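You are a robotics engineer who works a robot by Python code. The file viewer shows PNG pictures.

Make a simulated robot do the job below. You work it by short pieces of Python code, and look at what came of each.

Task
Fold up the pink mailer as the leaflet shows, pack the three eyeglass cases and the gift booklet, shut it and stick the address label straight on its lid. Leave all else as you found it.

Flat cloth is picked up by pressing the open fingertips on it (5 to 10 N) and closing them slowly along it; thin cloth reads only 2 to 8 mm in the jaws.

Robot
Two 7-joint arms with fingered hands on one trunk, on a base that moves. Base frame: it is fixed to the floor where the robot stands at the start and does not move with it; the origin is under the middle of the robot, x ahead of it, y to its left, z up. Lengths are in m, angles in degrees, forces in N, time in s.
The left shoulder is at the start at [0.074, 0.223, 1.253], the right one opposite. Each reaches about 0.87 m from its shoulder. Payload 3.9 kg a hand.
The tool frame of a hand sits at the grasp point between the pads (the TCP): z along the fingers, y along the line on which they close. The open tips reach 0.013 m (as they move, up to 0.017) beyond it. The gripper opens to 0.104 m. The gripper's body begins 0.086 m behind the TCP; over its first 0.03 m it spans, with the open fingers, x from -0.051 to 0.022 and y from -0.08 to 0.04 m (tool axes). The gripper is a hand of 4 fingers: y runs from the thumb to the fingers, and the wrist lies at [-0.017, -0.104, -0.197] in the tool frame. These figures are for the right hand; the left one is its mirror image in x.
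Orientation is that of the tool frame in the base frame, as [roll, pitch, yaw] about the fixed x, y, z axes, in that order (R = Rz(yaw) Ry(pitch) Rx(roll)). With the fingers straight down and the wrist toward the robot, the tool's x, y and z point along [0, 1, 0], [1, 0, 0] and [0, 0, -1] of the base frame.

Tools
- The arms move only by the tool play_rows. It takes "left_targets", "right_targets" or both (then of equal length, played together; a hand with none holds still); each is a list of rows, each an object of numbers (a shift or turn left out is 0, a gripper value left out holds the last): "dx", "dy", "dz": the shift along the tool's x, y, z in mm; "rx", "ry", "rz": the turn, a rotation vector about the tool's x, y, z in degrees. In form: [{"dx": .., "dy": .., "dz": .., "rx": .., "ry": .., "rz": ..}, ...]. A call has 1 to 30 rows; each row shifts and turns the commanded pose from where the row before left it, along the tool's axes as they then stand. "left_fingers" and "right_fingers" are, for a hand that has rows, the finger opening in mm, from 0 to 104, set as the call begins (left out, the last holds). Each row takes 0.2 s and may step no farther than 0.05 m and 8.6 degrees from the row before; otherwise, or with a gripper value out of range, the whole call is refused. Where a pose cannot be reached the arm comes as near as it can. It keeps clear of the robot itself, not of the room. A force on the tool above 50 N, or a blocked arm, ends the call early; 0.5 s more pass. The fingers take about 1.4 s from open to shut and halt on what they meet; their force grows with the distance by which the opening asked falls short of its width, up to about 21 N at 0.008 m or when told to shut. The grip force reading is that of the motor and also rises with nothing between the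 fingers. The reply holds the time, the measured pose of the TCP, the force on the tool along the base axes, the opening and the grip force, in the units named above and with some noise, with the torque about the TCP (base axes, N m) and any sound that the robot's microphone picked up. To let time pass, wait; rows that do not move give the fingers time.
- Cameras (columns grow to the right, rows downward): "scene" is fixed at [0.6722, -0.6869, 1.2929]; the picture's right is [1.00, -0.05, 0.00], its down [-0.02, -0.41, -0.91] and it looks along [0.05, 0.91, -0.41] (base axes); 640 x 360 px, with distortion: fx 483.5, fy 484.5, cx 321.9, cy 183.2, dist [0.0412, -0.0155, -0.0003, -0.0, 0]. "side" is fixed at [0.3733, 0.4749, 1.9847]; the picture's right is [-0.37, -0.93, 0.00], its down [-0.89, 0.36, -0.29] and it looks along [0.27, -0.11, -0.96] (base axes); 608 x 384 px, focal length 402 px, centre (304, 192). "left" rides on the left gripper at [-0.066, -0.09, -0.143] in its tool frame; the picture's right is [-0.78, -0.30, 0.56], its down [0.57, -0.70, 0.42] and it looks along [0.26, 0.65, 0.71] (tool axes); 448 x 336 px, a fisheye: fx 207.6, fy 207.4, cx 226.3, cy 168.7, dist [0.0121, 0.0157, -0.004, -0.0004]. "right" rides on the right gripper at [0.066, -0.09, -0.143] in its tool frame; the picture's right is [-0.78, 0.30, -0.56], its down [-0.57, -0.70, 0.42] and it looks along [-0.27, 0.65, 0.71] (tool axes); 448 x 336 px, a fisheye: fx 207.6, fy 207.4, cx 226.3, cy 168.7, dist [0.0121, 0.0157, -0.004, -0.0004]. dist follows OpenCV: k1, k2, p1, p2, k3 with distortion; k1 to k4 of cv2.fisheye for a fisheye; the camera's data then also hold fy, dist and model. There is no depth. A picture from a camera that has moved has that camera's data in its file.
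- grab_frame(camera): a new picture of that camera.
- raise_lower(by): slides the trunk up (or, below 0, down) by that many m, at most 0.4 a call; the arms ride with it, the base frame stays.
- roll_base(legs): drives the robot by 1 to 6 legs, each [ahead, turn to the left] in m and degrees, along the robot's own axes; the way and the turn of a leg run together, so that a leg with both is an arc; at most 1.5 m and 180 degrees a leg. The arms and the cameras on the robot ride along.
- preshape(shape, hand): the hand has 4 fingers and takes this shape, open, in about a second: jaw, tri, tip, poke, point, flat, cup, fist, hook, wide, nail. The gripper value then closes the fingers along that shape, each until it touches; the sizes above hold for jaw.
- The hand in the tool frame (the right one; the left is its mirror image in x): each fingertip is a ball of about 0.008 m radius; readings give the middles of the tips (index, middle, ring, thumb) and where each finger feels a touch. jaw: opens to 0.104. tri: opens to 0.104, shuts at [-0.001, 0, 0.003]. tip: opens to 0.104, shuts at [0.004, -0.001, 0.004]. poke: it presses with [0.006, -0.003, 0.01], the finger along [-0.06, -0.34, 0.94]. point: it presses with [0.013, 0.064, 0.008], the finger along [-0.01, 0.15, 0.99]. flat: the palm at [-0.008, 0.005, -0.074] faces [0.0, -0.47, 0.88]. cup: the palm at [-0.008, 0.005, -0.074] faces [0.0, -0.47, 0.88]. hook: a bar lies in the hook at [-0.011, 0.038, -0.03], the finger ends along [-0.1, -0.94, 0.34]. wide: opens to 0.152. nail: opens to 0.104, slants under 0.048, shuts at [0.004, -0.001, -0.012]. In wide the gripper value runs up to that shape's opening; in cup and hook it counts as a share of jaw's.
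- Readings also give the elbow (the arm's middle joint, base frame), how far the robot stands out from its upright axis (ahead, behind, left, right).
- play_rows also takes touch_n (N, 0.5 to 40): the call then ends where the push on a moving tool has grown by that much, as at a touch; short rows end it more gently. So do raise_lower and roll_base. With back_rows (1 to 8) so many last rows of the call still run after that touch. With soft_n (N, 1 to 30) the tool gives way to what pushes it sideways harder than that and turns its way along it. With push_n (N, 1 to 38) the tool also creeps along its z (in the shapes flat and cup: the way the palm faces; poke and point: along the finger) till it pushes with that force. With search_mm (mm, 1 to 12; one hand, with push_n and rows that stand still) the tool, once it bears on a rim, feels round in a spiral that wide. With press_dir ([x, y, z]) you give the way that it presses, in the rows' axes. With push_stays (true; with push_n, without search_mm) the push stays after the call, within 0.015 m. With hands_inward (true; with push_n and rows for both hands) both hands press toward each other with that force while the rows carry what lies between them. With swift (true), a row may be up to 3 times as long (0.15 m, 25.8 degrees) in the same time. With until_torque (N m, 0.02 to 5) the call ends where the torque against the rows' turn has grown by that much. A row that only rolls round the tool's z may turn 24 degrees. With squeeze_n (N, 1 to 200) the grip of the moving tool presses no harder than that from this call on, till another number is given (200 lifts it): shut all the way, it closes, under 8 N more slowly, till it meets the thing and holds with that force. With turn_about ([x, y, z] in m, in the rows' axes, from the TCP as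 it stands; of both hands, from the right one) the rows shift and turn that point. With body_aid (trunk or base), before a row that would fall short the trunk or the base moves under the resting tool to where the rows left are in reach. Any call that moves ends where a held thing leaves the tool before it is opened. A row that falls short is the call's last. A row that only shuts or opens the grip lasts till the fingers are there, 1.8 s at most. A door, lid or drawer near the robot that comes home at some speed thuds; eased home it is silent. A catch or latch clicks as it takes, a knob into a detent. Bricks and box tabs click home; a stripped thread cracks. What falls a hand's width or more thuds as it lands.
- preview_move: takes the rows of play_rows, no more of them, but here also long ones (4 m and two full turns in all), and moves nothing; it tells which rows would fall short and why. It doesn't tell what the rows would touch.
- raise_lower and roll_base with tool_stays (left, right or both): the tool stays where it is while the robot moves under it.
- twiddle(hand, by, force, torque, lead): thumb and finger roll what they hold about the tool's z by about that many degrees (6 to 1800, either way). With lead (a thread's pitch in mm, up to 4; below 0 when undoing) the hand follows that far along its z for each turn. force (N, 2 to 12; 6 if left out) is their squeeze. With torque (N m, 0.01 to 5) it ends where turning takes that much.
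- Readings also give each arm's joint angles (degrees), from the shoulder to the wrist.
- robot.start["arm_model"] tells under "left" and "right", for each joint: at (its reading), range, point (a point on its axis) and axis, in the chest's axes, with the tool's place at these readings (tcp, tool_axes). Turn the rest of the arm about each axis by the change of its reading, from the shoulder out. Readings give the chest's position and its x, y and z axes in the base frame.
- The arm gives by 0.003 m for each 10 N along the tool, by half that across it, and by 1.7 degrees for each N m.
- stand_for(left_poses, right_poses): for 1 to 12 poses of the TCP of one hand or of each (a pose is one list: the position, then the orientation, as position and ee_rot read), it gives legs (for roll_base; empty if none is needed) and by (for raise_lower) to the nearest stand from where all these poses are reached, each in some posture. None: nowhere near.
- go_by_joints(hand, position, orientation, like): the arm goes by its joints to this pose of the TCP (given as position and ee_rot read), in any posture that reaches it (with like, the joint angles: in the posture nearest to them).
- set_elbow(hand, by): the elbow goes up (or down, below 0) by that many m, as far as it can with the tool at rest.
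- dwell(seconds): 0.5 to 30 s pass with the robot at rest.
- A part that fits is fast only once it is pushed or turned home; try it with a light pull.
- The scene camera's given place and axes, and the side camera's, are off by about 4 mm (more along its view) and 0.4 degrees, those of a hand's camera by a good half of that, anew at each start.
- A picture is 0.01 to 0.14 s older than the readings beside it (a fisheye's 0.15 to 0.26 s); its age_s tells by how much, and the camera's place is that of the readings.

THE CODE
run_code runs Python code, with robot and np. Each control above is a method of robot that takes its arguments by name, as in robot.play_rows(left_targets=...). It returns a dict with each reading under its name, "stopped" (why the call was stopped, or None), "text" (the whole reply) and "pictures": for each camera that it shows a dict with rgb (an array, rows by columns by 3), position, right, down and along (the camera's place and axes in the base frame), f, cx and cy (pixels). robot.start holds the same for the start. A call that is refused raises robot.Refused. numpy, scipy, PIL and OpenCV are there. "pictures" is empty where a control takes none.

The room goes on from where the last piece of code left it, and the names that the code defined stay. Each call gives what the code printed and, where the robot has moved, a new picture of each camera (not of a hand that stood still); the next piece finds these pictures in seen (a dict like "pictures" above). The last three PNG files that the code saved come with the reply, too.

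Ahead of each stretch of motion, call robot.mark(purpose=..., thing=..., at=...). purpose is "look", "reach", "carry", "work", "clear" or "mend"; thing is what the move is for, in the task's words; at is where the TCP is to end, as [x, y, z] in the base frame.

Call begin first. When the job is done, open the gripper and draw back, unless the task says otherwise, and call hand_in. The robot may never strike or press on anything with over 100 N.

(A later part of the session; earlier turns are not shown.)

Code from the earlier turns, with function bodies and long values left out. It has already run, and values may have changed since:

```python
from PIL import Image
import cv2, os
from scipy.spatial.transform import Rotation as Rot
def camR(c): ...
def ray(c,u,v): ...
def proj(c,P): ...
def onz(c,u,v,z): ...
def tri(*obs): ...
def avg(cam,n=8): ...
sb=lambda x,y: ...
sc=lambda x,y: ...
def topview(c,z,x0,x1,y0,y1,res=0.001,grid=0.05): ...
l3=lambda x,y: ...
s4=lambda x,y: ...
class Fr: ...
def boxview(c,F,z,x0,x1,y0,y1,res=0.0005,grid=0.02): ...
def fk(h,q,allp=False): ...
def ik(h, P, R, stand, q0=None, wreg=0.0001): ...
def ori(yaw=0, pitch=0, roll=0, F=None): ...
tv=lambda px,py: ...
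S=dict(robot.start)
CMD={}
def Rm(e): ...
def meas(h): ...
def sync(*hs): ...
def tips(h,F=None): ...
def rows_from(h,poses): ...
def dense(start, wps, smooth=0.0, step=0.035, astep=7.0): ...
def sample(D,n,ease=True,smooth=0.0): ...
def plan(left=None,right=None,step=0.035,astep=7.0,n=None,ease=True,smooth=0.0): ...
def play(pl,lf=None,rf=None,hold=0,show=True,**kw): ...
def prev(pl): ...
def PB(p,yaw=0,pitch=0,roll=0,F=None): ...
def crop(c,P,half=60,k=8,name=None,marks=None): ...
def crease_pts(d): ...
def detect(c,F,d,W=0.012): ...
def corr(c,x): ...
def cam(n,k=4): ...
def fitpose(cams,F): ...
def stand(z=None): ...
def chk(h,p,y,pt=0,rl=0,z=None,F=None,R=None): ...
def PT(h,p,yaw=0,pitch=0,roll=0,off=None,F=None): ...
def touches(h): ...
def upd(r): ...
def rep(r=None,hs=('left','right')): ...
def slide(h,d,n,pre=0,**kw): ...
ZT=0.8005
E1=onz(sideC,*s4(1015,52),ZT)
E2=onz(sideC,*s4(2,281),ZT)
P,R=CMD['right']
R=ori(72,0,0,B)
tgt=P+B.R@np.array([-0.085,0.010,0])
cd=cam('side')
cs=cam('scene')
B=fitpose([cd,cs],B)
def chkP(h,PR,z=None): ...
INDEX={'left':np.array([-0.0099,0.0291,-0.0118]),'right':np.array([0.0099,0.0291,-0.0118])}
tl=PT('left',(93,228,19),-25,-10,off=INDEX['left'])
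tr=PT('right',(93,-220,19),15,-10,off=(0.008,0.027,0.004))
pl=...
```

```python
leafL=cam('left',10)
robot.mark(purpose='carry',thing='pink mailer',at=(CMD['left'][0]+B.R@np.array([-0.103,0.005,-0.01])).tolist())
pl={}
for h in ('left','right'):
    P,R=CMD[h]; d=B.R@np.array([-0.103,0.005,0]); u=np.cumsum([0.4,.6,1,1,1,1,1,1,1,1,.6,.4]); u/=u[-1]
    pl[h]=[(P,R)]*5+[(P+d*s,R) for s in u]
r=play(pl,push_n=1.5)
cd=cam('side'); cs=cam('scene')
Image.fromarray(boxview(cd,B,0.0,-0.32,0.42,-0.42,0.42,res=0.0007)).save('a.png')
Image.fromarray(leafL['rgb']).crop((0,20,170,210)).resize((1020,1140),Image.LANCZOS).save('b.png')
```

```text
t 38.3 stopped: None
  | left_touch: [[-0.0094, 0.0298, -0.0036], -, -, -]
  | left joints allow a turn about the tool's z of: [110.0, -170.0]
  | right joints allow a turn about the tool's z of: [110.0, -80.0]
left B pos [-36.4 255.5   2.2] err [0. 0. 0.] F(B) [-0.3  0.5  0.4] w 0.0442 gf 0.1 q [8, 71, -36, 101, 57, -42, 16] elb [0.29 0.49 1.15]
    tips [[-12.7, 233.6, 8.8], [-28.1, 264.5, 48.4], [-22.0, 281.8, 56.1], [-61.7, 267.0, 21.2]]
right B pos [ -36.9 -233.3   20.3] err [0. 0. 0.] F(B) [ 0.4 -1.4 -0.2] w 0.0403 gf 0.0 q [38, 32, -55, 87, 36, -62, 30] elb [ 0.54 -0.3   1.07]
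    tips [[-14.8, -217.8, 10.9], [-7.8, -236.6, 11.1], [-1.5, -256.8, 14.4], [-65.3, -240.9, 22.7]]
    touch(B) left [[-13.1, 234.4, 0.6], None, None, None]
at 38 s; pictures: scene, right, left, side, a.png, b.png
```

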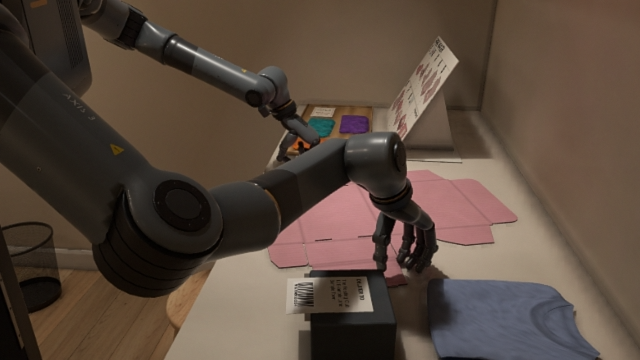

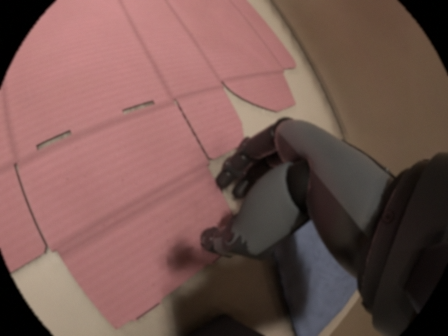

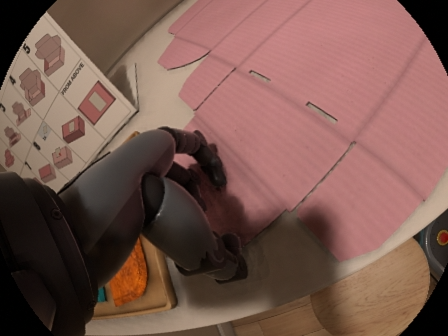

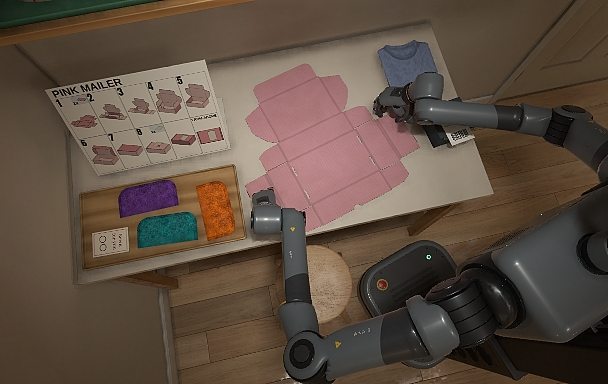

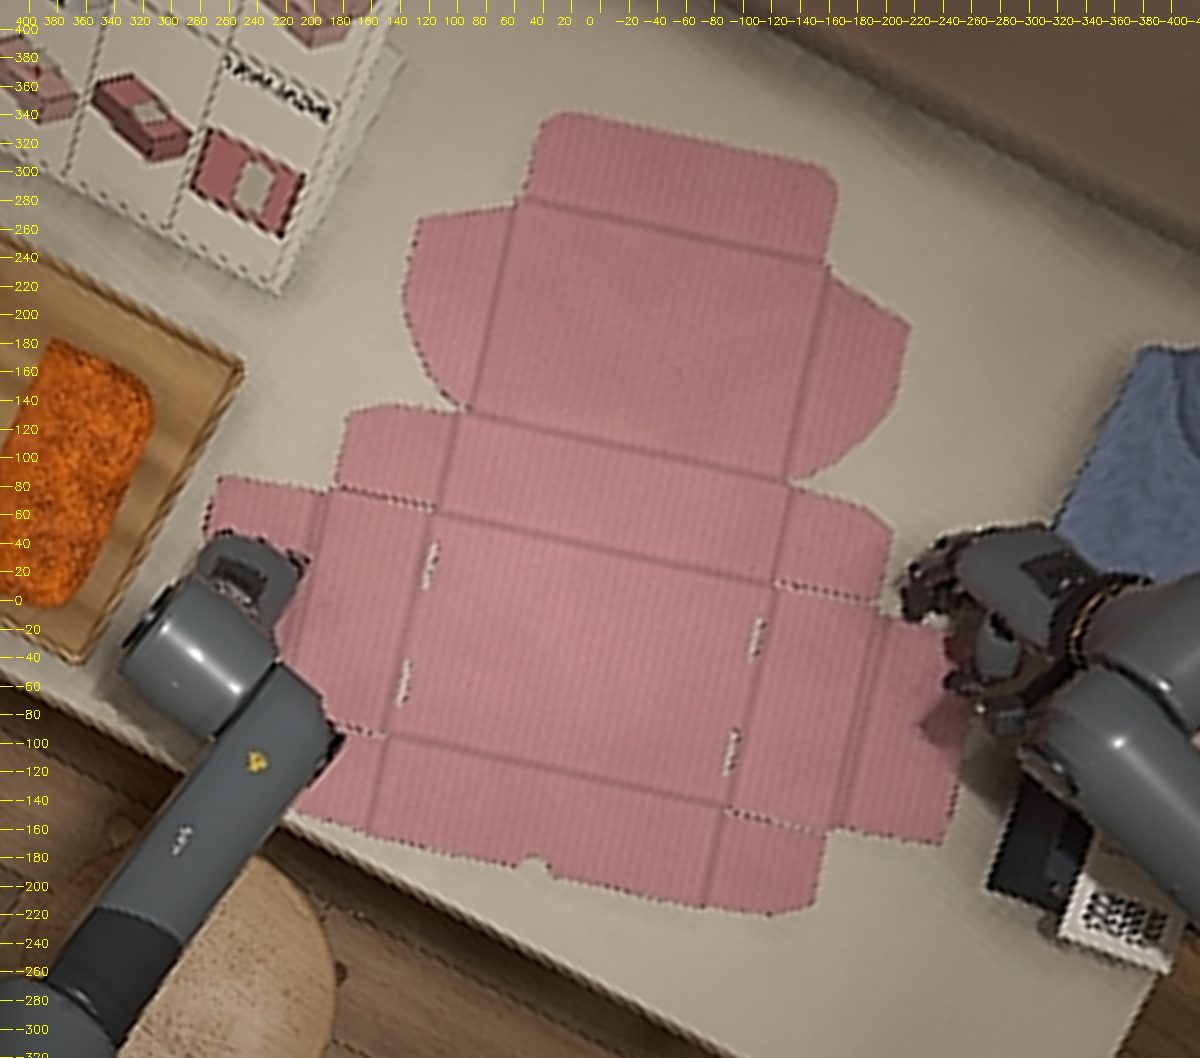

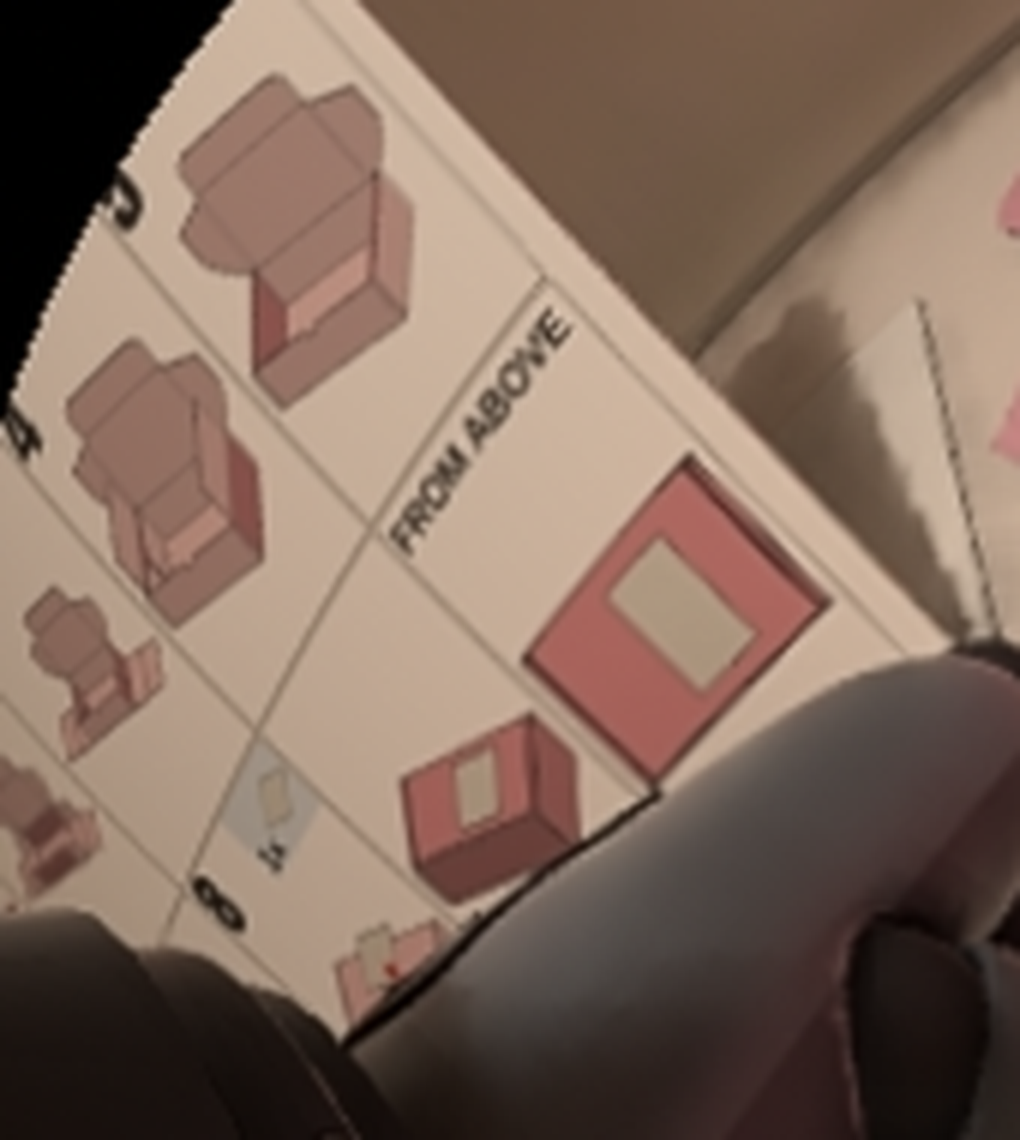

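```python
Bo=B
g=Bo.w((-0.041,0.013,0)); B=fitpose([cd,cs],Fr(g[0],g[1],Bo.yaw-13,ZT))
tl=PT('left',(94,220,16),-15,-10,off=INDEX['left'])
robot.mark(purpose='mend',thing='pink mailer: back edge of the left side panel',at=tl[0].tolist())
P,R=CMD['left']
pl=plan(left=[(P+[0.004,0,0.016],R),(tl[0]+[-0.005,0,0.008],tl[1]),tl],step=0.025,smooth=0.3)
r=play(pl)
r=play(plan(left=[(tl[0]-[0,0,0.014],tl[1])],step=0.003,ease=False),touch_n=2)
cl=cam('left'); crop(cl,tips('left')[0],60,8,'a.png',tips('left'));
```

```text
fit [0.7509 0.2287 6.1508] 71 0.12590415574804947
t 40.2 stopped: None
  | left joints allow a turn about the tool's z of: [40.0, -120.0]
left B pos [ 66.5 237.3  12.2] err [-0.4 -0.2  2.8] F(B) [-0.8  0.1 -0.4] w 0.0442 gf 0.0 q [30, 56, -41, 74, 67, -49, -2] elb [0.39 0.46 1.12]
    tips [[92.4, 220.2, 19.2], [73.3, 247.8, 58.3], [76.4, 266.0, 65.9], [39.7, 244.4, 31.2]]
t 41.9 stopped: stopped in row 5 (left hand): the force on the tool changed by as much as was asked; the commanded pose now lies on the row's line, as far along as the tool got
  | left_touch: [[-0.0095, 0.0295, -0.0051], -, -, -]
  | left joints allow a turn about the tool's z of: [40.0, -110.0]
  | stopped in row 5 (left hand): the force on the tool changed by as much as was asked; the commanded pose now lies on the row's line, as far along as the tool got
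left B pos [ 68.5 235.5  -0.1] err [0. 0. 0.] F(B) [ 0.6 -0.4  2.1] w 0.0439 gf 0.1 q [30, 55, -41, 72, 66, -48, -3] elb [0.4  0.45 1.11]
    tips [[94.4, 218.3, 7.0], [75.2, 246.1, 46.0], [78.3, 264.3, 53.5], [41.7, 242.7, 18.8]]
    touch(B) left [[95.0, 218.5, 0.0], None, None, None]
at 42 s; pictures: scene, left, side, a.png
```

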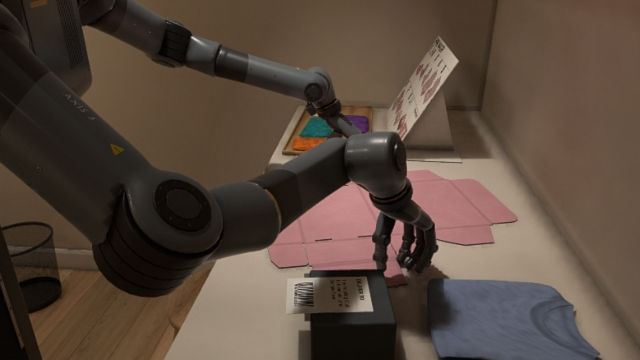

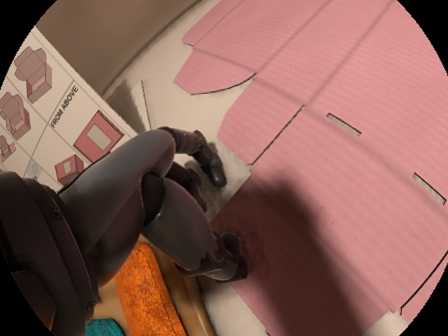

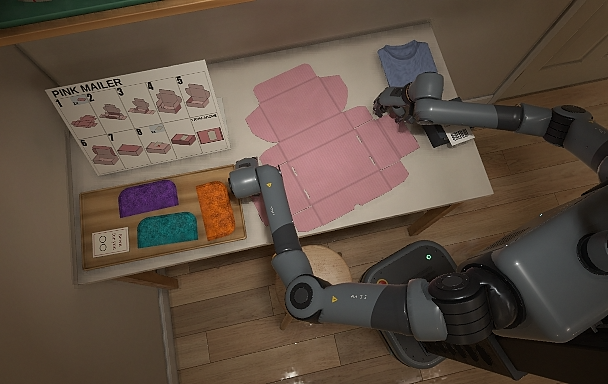

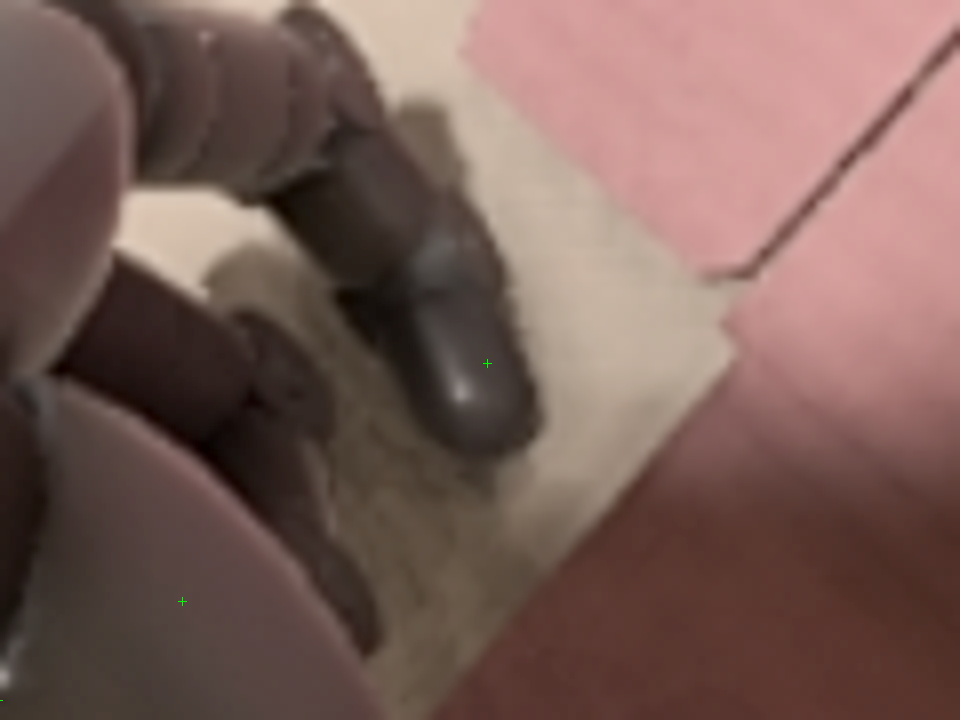

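```python
P,R=CMD['left']; d=Bo.w((-0.012,0.228,0))-tips('left')[0]; d[2]=0; print(d)
robot.mark(purpose='carry',thing='pink mailer',at=(P+d).tolist())
u=np.cumsum([0.4,.5,.5,.7,1,1,1,1,1,1,1,.6,.4]); u/=u[-1]
r=play({'left':[(P+d*s,R) for s in u]},push_n=3)
cd=cam('side'); cs=cam('scene')
Image.fromarray(boxview(cd,Bo,0.0,-0.32,0.42,-0.42,0.42,res=0.0007)).save('a.png')
```

```text
[-0.1093 -0.0157  0.    ]
t 44.8 stopped: None
  | left_touch: [[-0.01, 0.0297, -0.0041], -, -, -]
  | left joints allow a turn about the tool's z of: [100.0, -130.0]
left B pos [-42.5 232.6   0.4] err [0. 0. 0.] F(B) [-0.1  0.1  2.3] w 0.0441 gf 0.0 q [8, 70, -35, 99, 59, -42, 11] elb [0.29 0.49 1.14]
    tips [[-15.7, 215.8, 6.0], [-35.9, 243.3, 46.5], [-32.8, 261.5, 54.0], [-69.4, 239.8, 19.3]]
    touch(B) left [[-16.1, 215.2, -0.5], None, None, None]
at 45 s; pictures: scene, left, side, a.png
```

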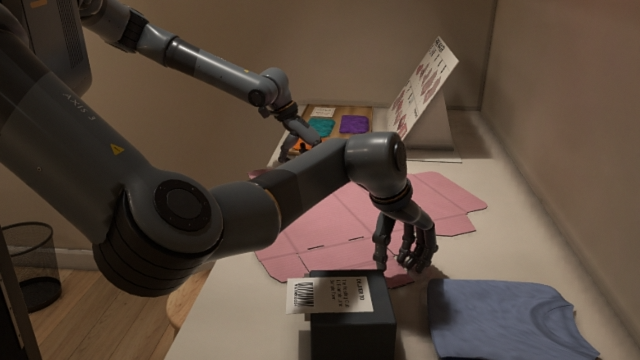

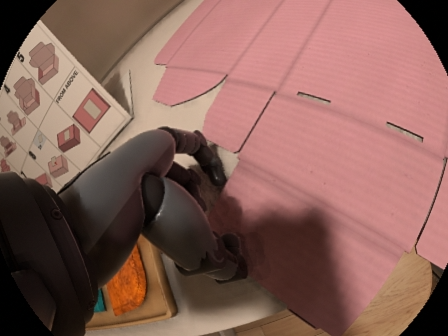

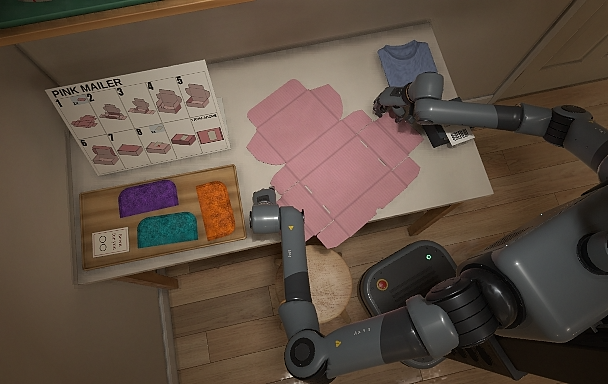

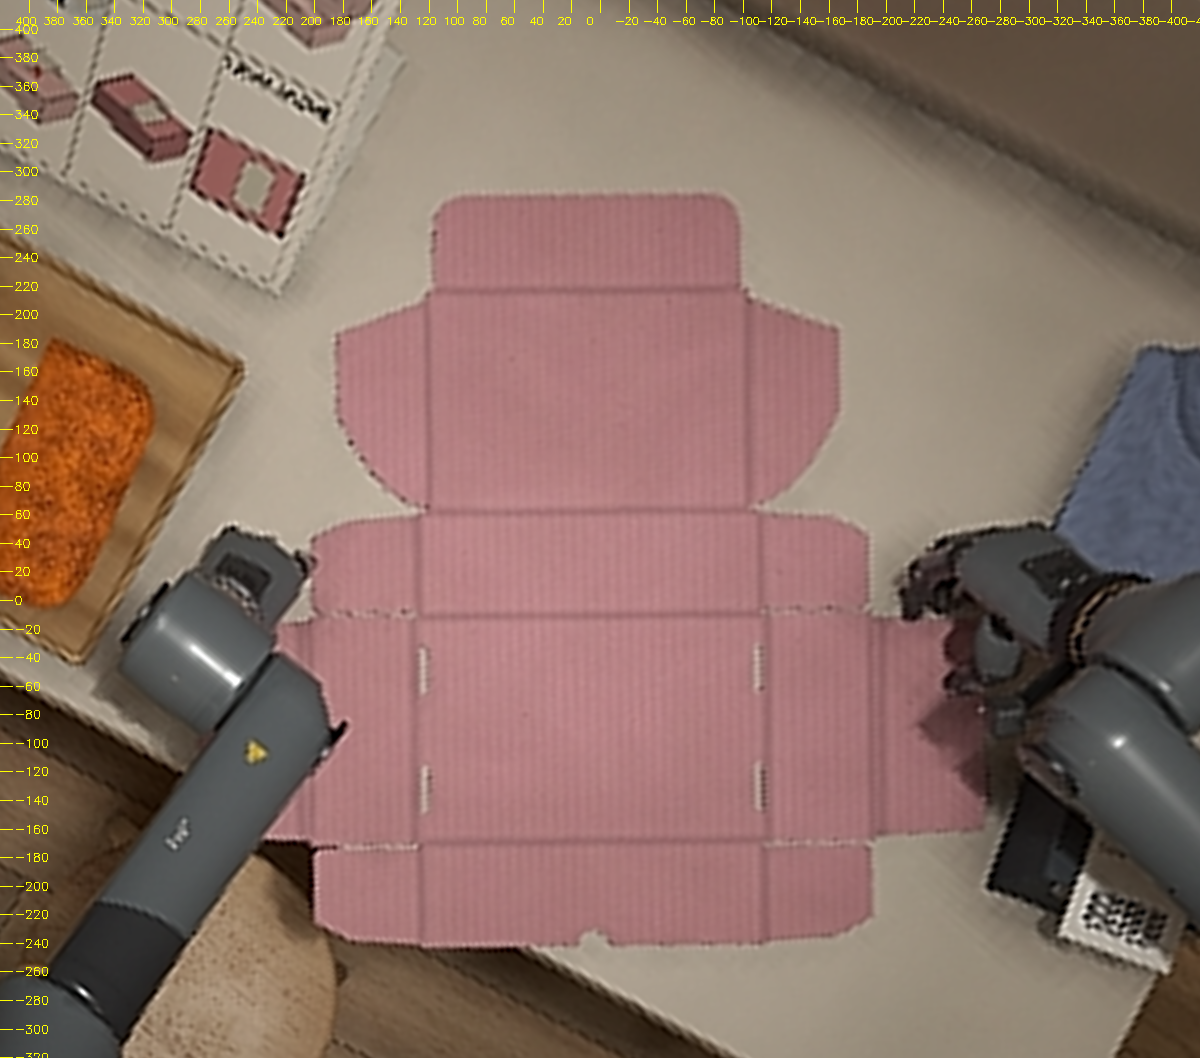

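```python
g=Bo.w((-0.090,0.007,0)); B=fitpose([cd,cs],Fr(g[0],g[1],Bo.yaw+0.4,ZT))
e1,e2=B.b(E1),B.b(E2); xe=lambda y:e1[0]+(e2[0]-e1[0])*(y-e1[1])/(e2[1]-e1[1]); print([round(xe(y)*1000) for y in (0,.08,.1,.123,.2,.27)])
robot.mark(purpose='reach',thing='pink mailer: front wall',at=PT('left',(-166,100,-12),-14,26)[0].tolist())
P,R=CMD['left']; Pr,Rr=CMD['right']
pl=plan(left=[(P+[0.004,0,0.03],R),PT('left',(-120,160,55),-20,10),PT('left',(-178,104,30),-14,24),PT('left',(-172,100,-12),-14,26)],right=[(Pr+[0.004,0,0.03],Rr),PB((25,-90,45),55,-3),PB((15,-45,21),65)],smooth=0.5)
prev(pl)
r=play(pl)
robot.mark(purpose='work',thing='pink mailer: hold the floor panel',at=B.w((0.015,-0.045,0.014)).tolist())
r=play({'right':[CMD['right']]*4},push_n=10,push_stays=True)
```

```text
fit [ 0.7078  0.206  18.9859] 69 0.12606650328877977
[-176, -133, -123, -111, -70, -33]
11 rows; every row is in reach
left fingertips at the last pose, as now bent (base frame): [[0.567, 0.241, 0.812], [0.521, 0.259, 0.83], [0.513, 0.277, 0.836], [0.512, 0.247, 0.788]]
right fingertips at the last pose, as now bent (base frame): [[0.731, 0.199, 0.817], [0.751, 0.197, 0.817], [0.772, 0.195, 0.82], [0.734, 0.142, 0.818]]
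t 47.5 stopped: None
  | left joints allow a turn about the tool's z of: [330.0, -10.0]
  | right joints allow a turn about the tool's z of: [100.0, -60.0]
left B pos [-139.2   92.4   -8.7] err [-0.1 -0.8  1.2] F(B) [ 0.1 -0.  -0.4] w 0.0436 gf 0.1 q [-52, 8, -19, 117, -43, -5, 40] elb [0.05 0.19 1.06]
    tips [[-120.6, 77.9, 13.3], [-159.3, 109.4, 31.1], [-160.4, 128.6, 36.5], [-171.8, 100.5, -9.3]]
right B pos [ 17.9 -43.7  22.6] err [2.9 1.3 1.6] F(B) [-0.1  0.3 -0.7] w 0.0407 gf 0.0 q [45, 20, -64, 84, 58, -50, -14] elb [ 0.57 -0.24  1.07]
    tips [[21.7, -14.8, 18.9], [39.6, -22.6, 18.4], [58.9, -31.4, 21.3], [5.3, -70.3, 19.5]]
t 48.5 stopped: None
  | left_mean force: [0.11, -0.05, 0.33]
  | right_mean force: [0.24, -0.37, 4.58]
  | right_still pressing with: 10
  | right_touch: [[0.0146, 0.0293, 0.0127], [-0.0121, 0.0259, 0.0132], -, [0.0042, -0.0337, 0.0132]]
  | right joints allow a turn about the tool's z of: [90.0, -60.0]
right B pos [ 18.4 -43.3  16.6] err [0. 0. 0.] F(B) [-0.8 -0.8 10.5] w 0.0415 gf 0.1 q [45, 19, -64, 82, 58, -50, -15] elb [ 0.56 -0.23  1.07]
    tips [[22.2, -14.4, 12.8], [40.1, -22.1, 12.4], [59.4, -31.0, 15.3], [5.1, -70.4, 13.7]]
    touch(B) right [[17.6, -10.6, 3.8], [40.3, -25.0, 3.3], None, [0.2, -72.0, 3.5]]
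at 49 s; pictures: scene, right, left, side
```

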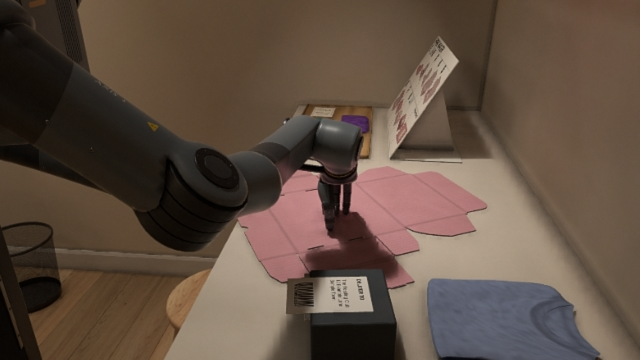

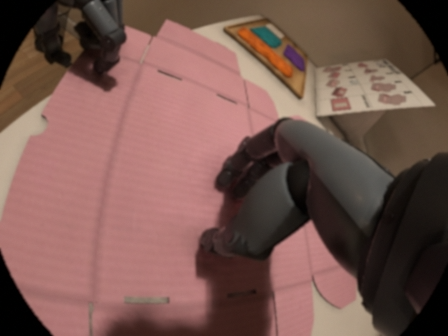

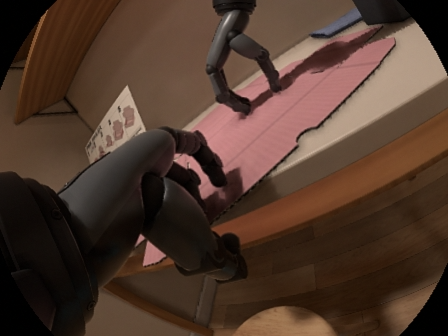

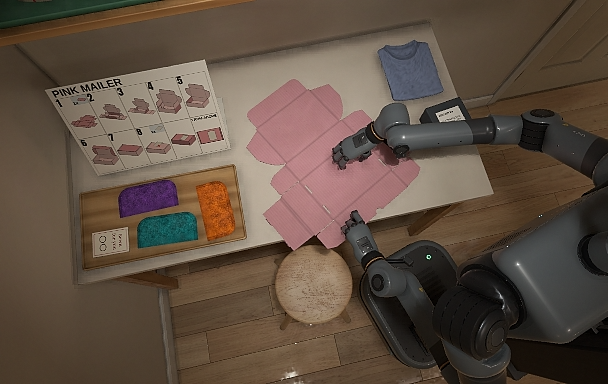

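```python
def front_pt(th,r=60,off=10.5,Y=100):
    t=np.radians(th); return (-79-r*np.cos(t)-off*np.sin(t),Y,2+r*np.sin(t)-off*np.cos(t))
def FP(th,r=60,**k): return PT('left',front_pt(th,r,**k),-14,26-10*min(th,90)/90)
robot.mark(purpose='work',thing='pink mailer: fold the front wall up',at=FP(105)[0].tolist())
pl=plan(left=[PT('left',(-144,100,-12),-14,26),FP(5,63),FP(12,62),FP(20,61)],step=0.009,smooth=0.4)
r=play(pl,hold=3)
cl=cam('left'); cr=cam('right')
```

```text
t 51.0 stopped: None
  | left_mean force: [-1.68, 0.93, -3.93]
  | left_touch: [-, -, -, [-0.0001, -0.0258, -0.0191]]
  | right_mean force: [0.84, -1.82, 11.58]
  | right_still pressing with: 10
  | right_touch: [[0.0142, 0.0299, 0.0132], -, -, [0.0045, -0.0326, 0.0129]]
  | left joints allow a turn about the tool's z of: [330.0, -20.0]
left B pos [-109.1   93.8   12.2] err [-2.1  0.7 -1.6] F(B) [-1.5  3.  -3.4] w 0.0431 gf 0.0 q [-45, 17, -21, 121, -37, -16, 43] elb [0.07 0.25 1.04]
    tips [[-90.0, 79.1, 33.5], [-128.0, 110.5, 52.7], [-129.0, 129.6, 58.3], [-140.8, 101.4, 12.7]]
    touch(B) left [None, None, None, [-139.4, 101.5, 19.2]]
at 51 s; pictures: scene, left, side
```

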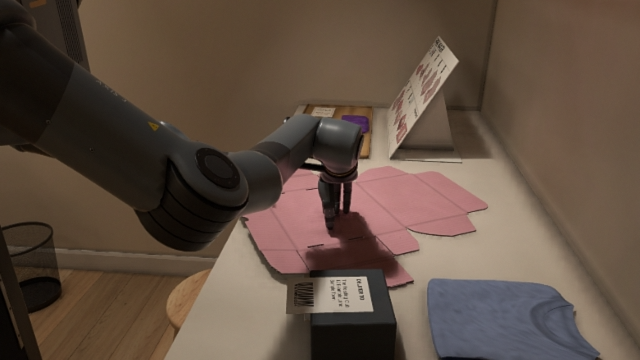

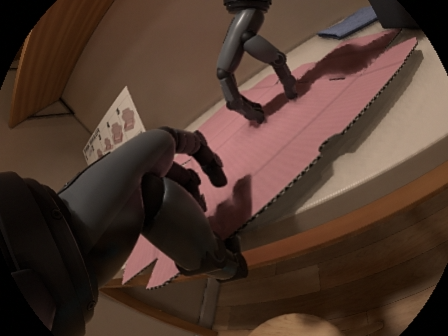

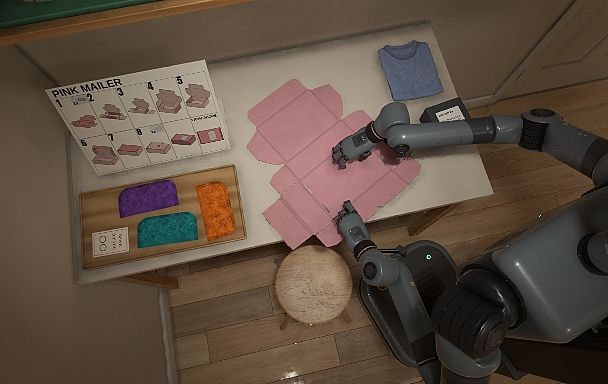

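```python
def rotl(p0,ax,deg):
    R=Rot.from_rotvec(np.array(ax,float)*np.radians(deg)).as_matrix(); T=np.eye(4); T[:3,:3]=R; T[:3,3]=np.array(p0)-R@np.array(p0); return T
HZ=1.5
def model(A):
    g=lambda k:A.get(k,0.); out={}
    T0=rotl((0,0,0),(1,0,0),g('rx'))@rotl((0,0,0),(0,1,0),g('ry')); T0[2,3]+=g('dz')
    def add(n,T,poly):
        p=np.array([[x,y,HZ,1.] for x,y in poly]); out[n]=(p@T.T)[:,:3]
    add('floor',T0,[(-79,-123),(79,-123),(79,123),(-79,123)])
    Tf=T0@rotl((-79,0,HZ),(0,1,0),g('f')); add('f',Tf,[(-79,-120),(-79,120),(-151,120),(-151,10),(-141,0),(-151,-10),(-151,-120)])
    Tb=T0@rotl((79,0,HZ),(0,-1,0),g('b')); add('b',Tb,[(79,-120),(79,120),(151.5,120),(151.5,-120)])
    Tl=Tb@rotl((151.5,0,HZ),(0,-1,0),g('lid')); add('lid',Tl,[(151.5,-112),(151.5,112),(306,112),(306,-112)])
    Tt=Tl@rotl((306,0,HZ),(0,-1,0),g('t')); add('t',Tt,[(306,-107),(306,107),(355,107),(368,101),(373,88),(373,-88),(368,-101),(355,-107)])
    for s,n in ((1,'L'),(-1,'R')):
        add('ef'+n,Tf@rotl((0,s*120,HZ),(s,0,0),g('ef'+n)),[(-82,s*120),(-82,s*194),(-134,s*194),(-145,s*170),(-149,s*120)])
        add('eb'+n,Tb@rotl((0,s*120,HZ),(s,0,0),g('eb'+n)),[(82,s*120),(82,s*194),(134,s*194),(145,s*170),(149,s*120)])
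        add('d'+n,Tl@rotl((0,s*112,HZ),(s,0,0),g('d'+n)),[(153,s*112),(160,s*131),(175,s*147),(195,s*163),(218,s*175),(277,s*175),(297,s*112)])
        Ts=T0@rotl((0,s*123,HZ),(s,0,0),g('s'+n)); add('s'+n,Ts,[(-79,s*123),(79,s*123),(79,s*195),(-79,s*195)])
        Tp=Ts@rotl((0,s*195,HZ),(s,0,0),g('p'+n)); Ti=Tp@rotl((0,s*203,HZ),(s,0,0),g('i'+n))
        add('i'+n,Ti,[(-75,s*203),(75,s*203),(73,s*273),(-73,s*273)])
    return out
def overlay(c,A,name,center=(0,0,50),half=None,k=None,F=None,only=None,marks=None):
    F=F or B; M=model(A)
    allp=np.concatenate([v for n,v in M.items() if not only or n in only]); uv=proj(c,F.w(allp/1000))
    H,W=c['rgb'].shape[:2]
    x0,y0=np.clip(uv.min(0)-15,0,[W-40,H-40]).astype(int); x1,y1=np.clip(uv.max(0)+15,[x0+40,y0+40],[W,H]).astype(int)
    k=k or max(2,int(min(1300/(x1-x0),1000/(y1-y0))))
    a=np.array(Image.fromarray(c['rgb']).crop((x0,y0,x1,y1)).resize(((x1-x0)*k,(y1-y0)*k),Image.BICUBIC)); a=(255*(a/255.)**0.8).astype(np.uint8)
    for n,p in M.items():
        if only and n not in only: continue
        for i in range(len(p)):
            L=np.linalg.norm(p[(i+1)%len(p)]-p[i]); q=np.linspace(p[i],p[(i+1)%len(p)],max(2,int(L/6)))
            for u,v in proj(c,F.w(q/1000)): cv2.circle(a,(int((u-x0+.5)*k),int((v-y0+.5)*k)),1,(0,255,0),-1)
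    if marks is not None:
        for m in proj(c,marks): cv2.drawMarker(a,(int((m[0]-x0+.5)*k),int((m[1]-y0+.5)*k)),(0,255,255),cv2.MARKER_CROSS,9,1)
    Image.fromarray(a).save(name); return (x0,y0,k)
A=dict(f=17)
cs=cam('scene')
overlay(cs,A,'a.png');overlay(cl,A,'b.png');overlay(cr,A,'c.png');
```

```text
at 51 s; pictures: a.png, b.png, c.png
```

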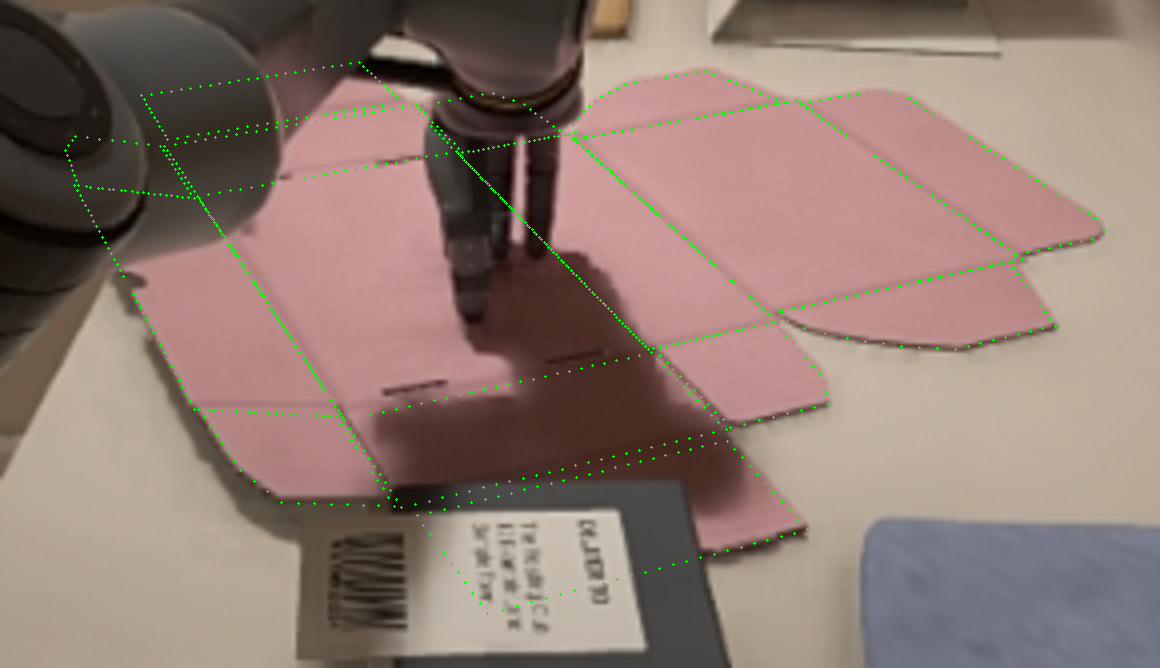

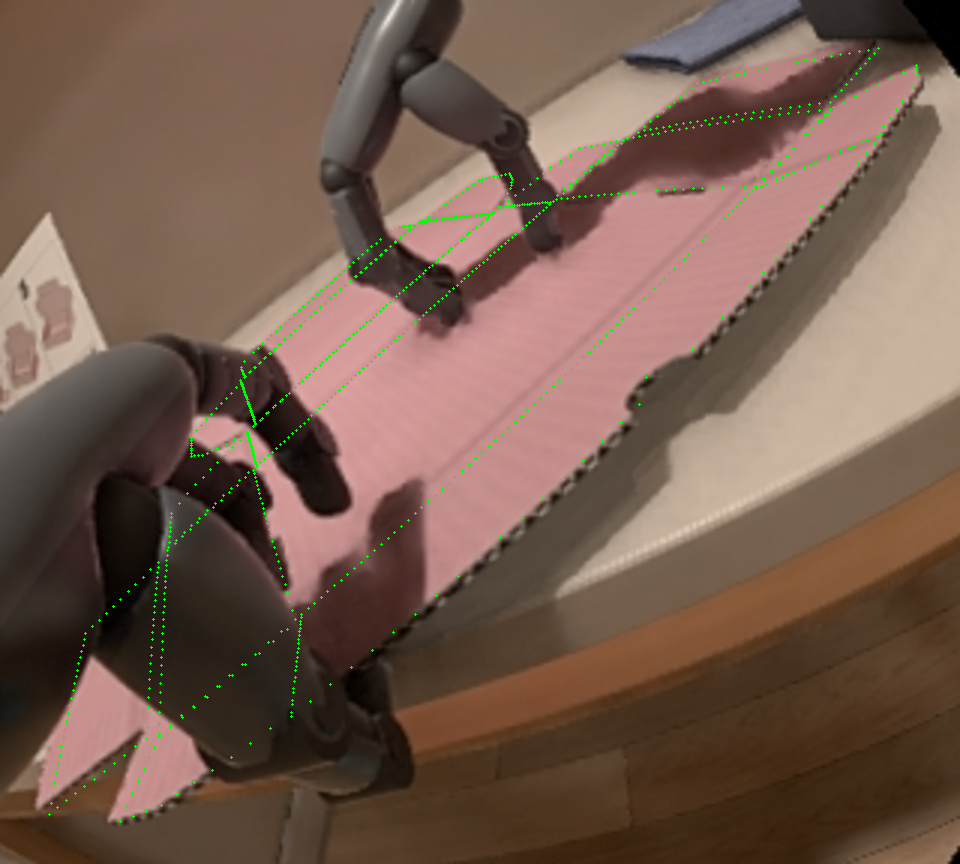

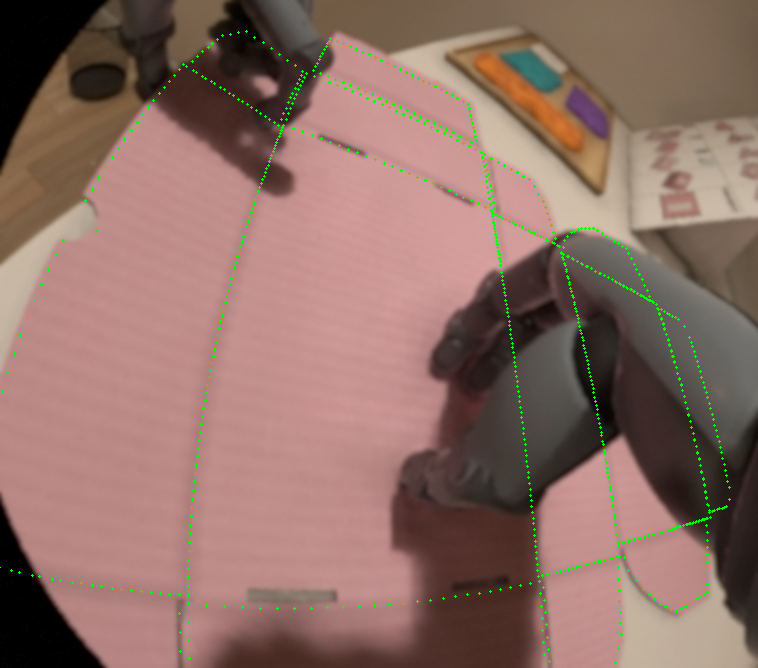

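```python
r=play({'right':[CMD['right']]*2},push_n=18,push_stays=True,show=False)
pl=plan(left=[FP(t,60) for t in range(30,61,10)],step=0.010)
r=play(pl,hold=3)
```

```text
t 53.8 stopped: None
  | left_mean force: [-2.61, 0.39, -4.83]
  | left_touch: [-, -, -, [0.0017, -0.0245, -0.0149]]
  | right_mean force: [1.7, -1.14, 16.65]
  | right_still pressing with: 18
  | right_touch: [[0.0135, 0.0295, 0.0133], -, -, [0.0038, -0.033, 0.0127]]
  | left joints allow a turn about the tool's z of: [70.0, -30.0]
left B pos [-87.5  94.   43.8] err [-2.3  0.9 -3.1] F(B) [-2.8  1.2 -4.7] w 0.0431 gf 0.0 q [-38, 30, -24, 128, -26, -32, 44] elb [0.09 0.32 1.04]
    tips [[-66.9, 79.0, 63.4], [-103.4, 110.0, 85.9], [-104.0, 129.1, 91.8], [-120.1, 101.7, 46.0]]
    touch(B) left [None, None, None, [-114.3, 102.7, 49.7]]
at 54 s; pictures: scene, left, side
```

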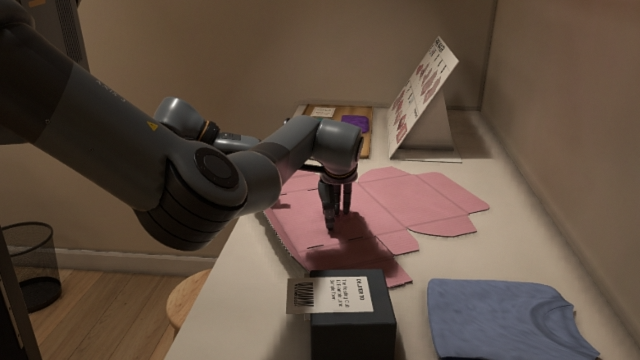

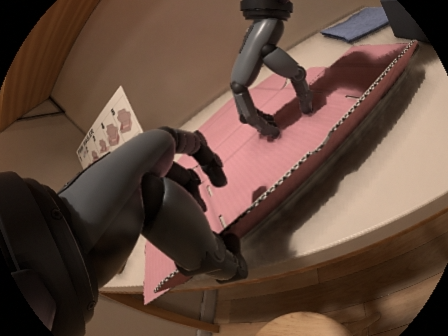

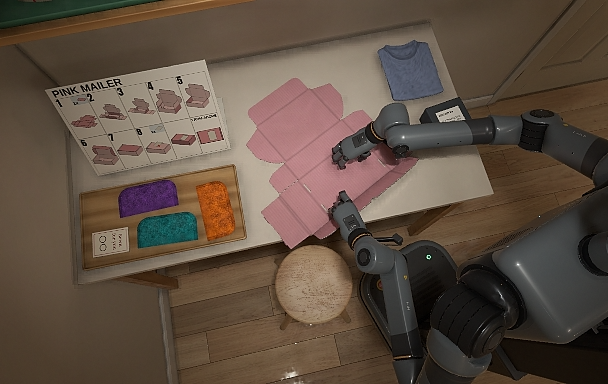

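```python
pl=plan(left=[FP(t,58) for t in (70,80,90,100,112)],step=0.010)
r=play(pl,hold=3)
cl=cam('left'); cr=cam('right'); overlay(cr,dict(f=108),'a.png',only=('floor','f','efL','efR'))
pl=plan(left=[FP(t,58) for t in (100,90,80,70)],step=0.012)
r=play(pl,hold=3)
cl=cam('left'); cr=cam('right'); cs=cam('scene'); overlay(cr,dict(f=80),'b.png',only=('floor','f','efL','efR'));overlay(cs,dict(f=80),'c.png',only=('floor','f','efL','efR'));
```

```text
t 56.4 stopped: None
  | left_mean force: [-3.97, 0.04, 1.41]
  | left_touch: [-, -, -, [0.0043, -0.0239, -0.0055]]
  | right_mean force: [4.3, 1.76, 17.93]
  | right_still pressing with: 18
  | right_touch: [[0.0138, 0.0283, 0.0122], -, -, [0.0043, -0.031, 0.0128]]
  | left joints allow a turn about the tool's z of: [60.0, -60.0]
left B pos [-36.2  94.3  56.6] err [-1.9  1.1  0.6] F(B) [-3.9  1.1  1.2] w 0.0432 gf 0.0 q [-25, 35, -24, 126, -12, -43, 42] elb [0.15 0.36 1.03]
    tips [[-14.3, 79.0, 74.7], [-49.6, 109.4, 99.8], [-50.0, 128.3, 106.1], [-67.9, 101.0, 61.1]]
    touch(B) left [None, None, None, [-58.9, 104.3, 55.3]]
t 59.0 stopped: None
  | left_mean force: [-0.86, -0.13, -0.23]
  | left_touch: [-, -, -, [0.0007, -0.0231, -0.0149]]
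  | right_mean force: [0.76, 0.19, 18.75]
  | right_still pressing with: 18
  | right_touch: [[0.0143, 0.0276, 0.0138], -, -, [0.0046, -0.0309, 0.0125]]
  | left joints allow a turn about the tool's z of: [60.0, -40.0]
left B pos [-75.2  93.1  49.7] err [ 0.7 -0.1 -0.8] F(B) [-1.3 -0.3  0.2] w 0.0435 gf 0.1 q [-34, 32, -24, 129, -22, -36, 43] elb [0.11 0.33 1.03]
    tips [[-54.0, 77.9, 68.7], [-90.0, 108.8, 92.3], [-90.4, 127.7, 98.4], [-107.5, 101.5, 52.5]]
    touch(B) left [None, None, None, [-100.8, 100.3, 56.7]]
at 59 s; pictures: scene, left, side, a.png, b.png, c.png
```

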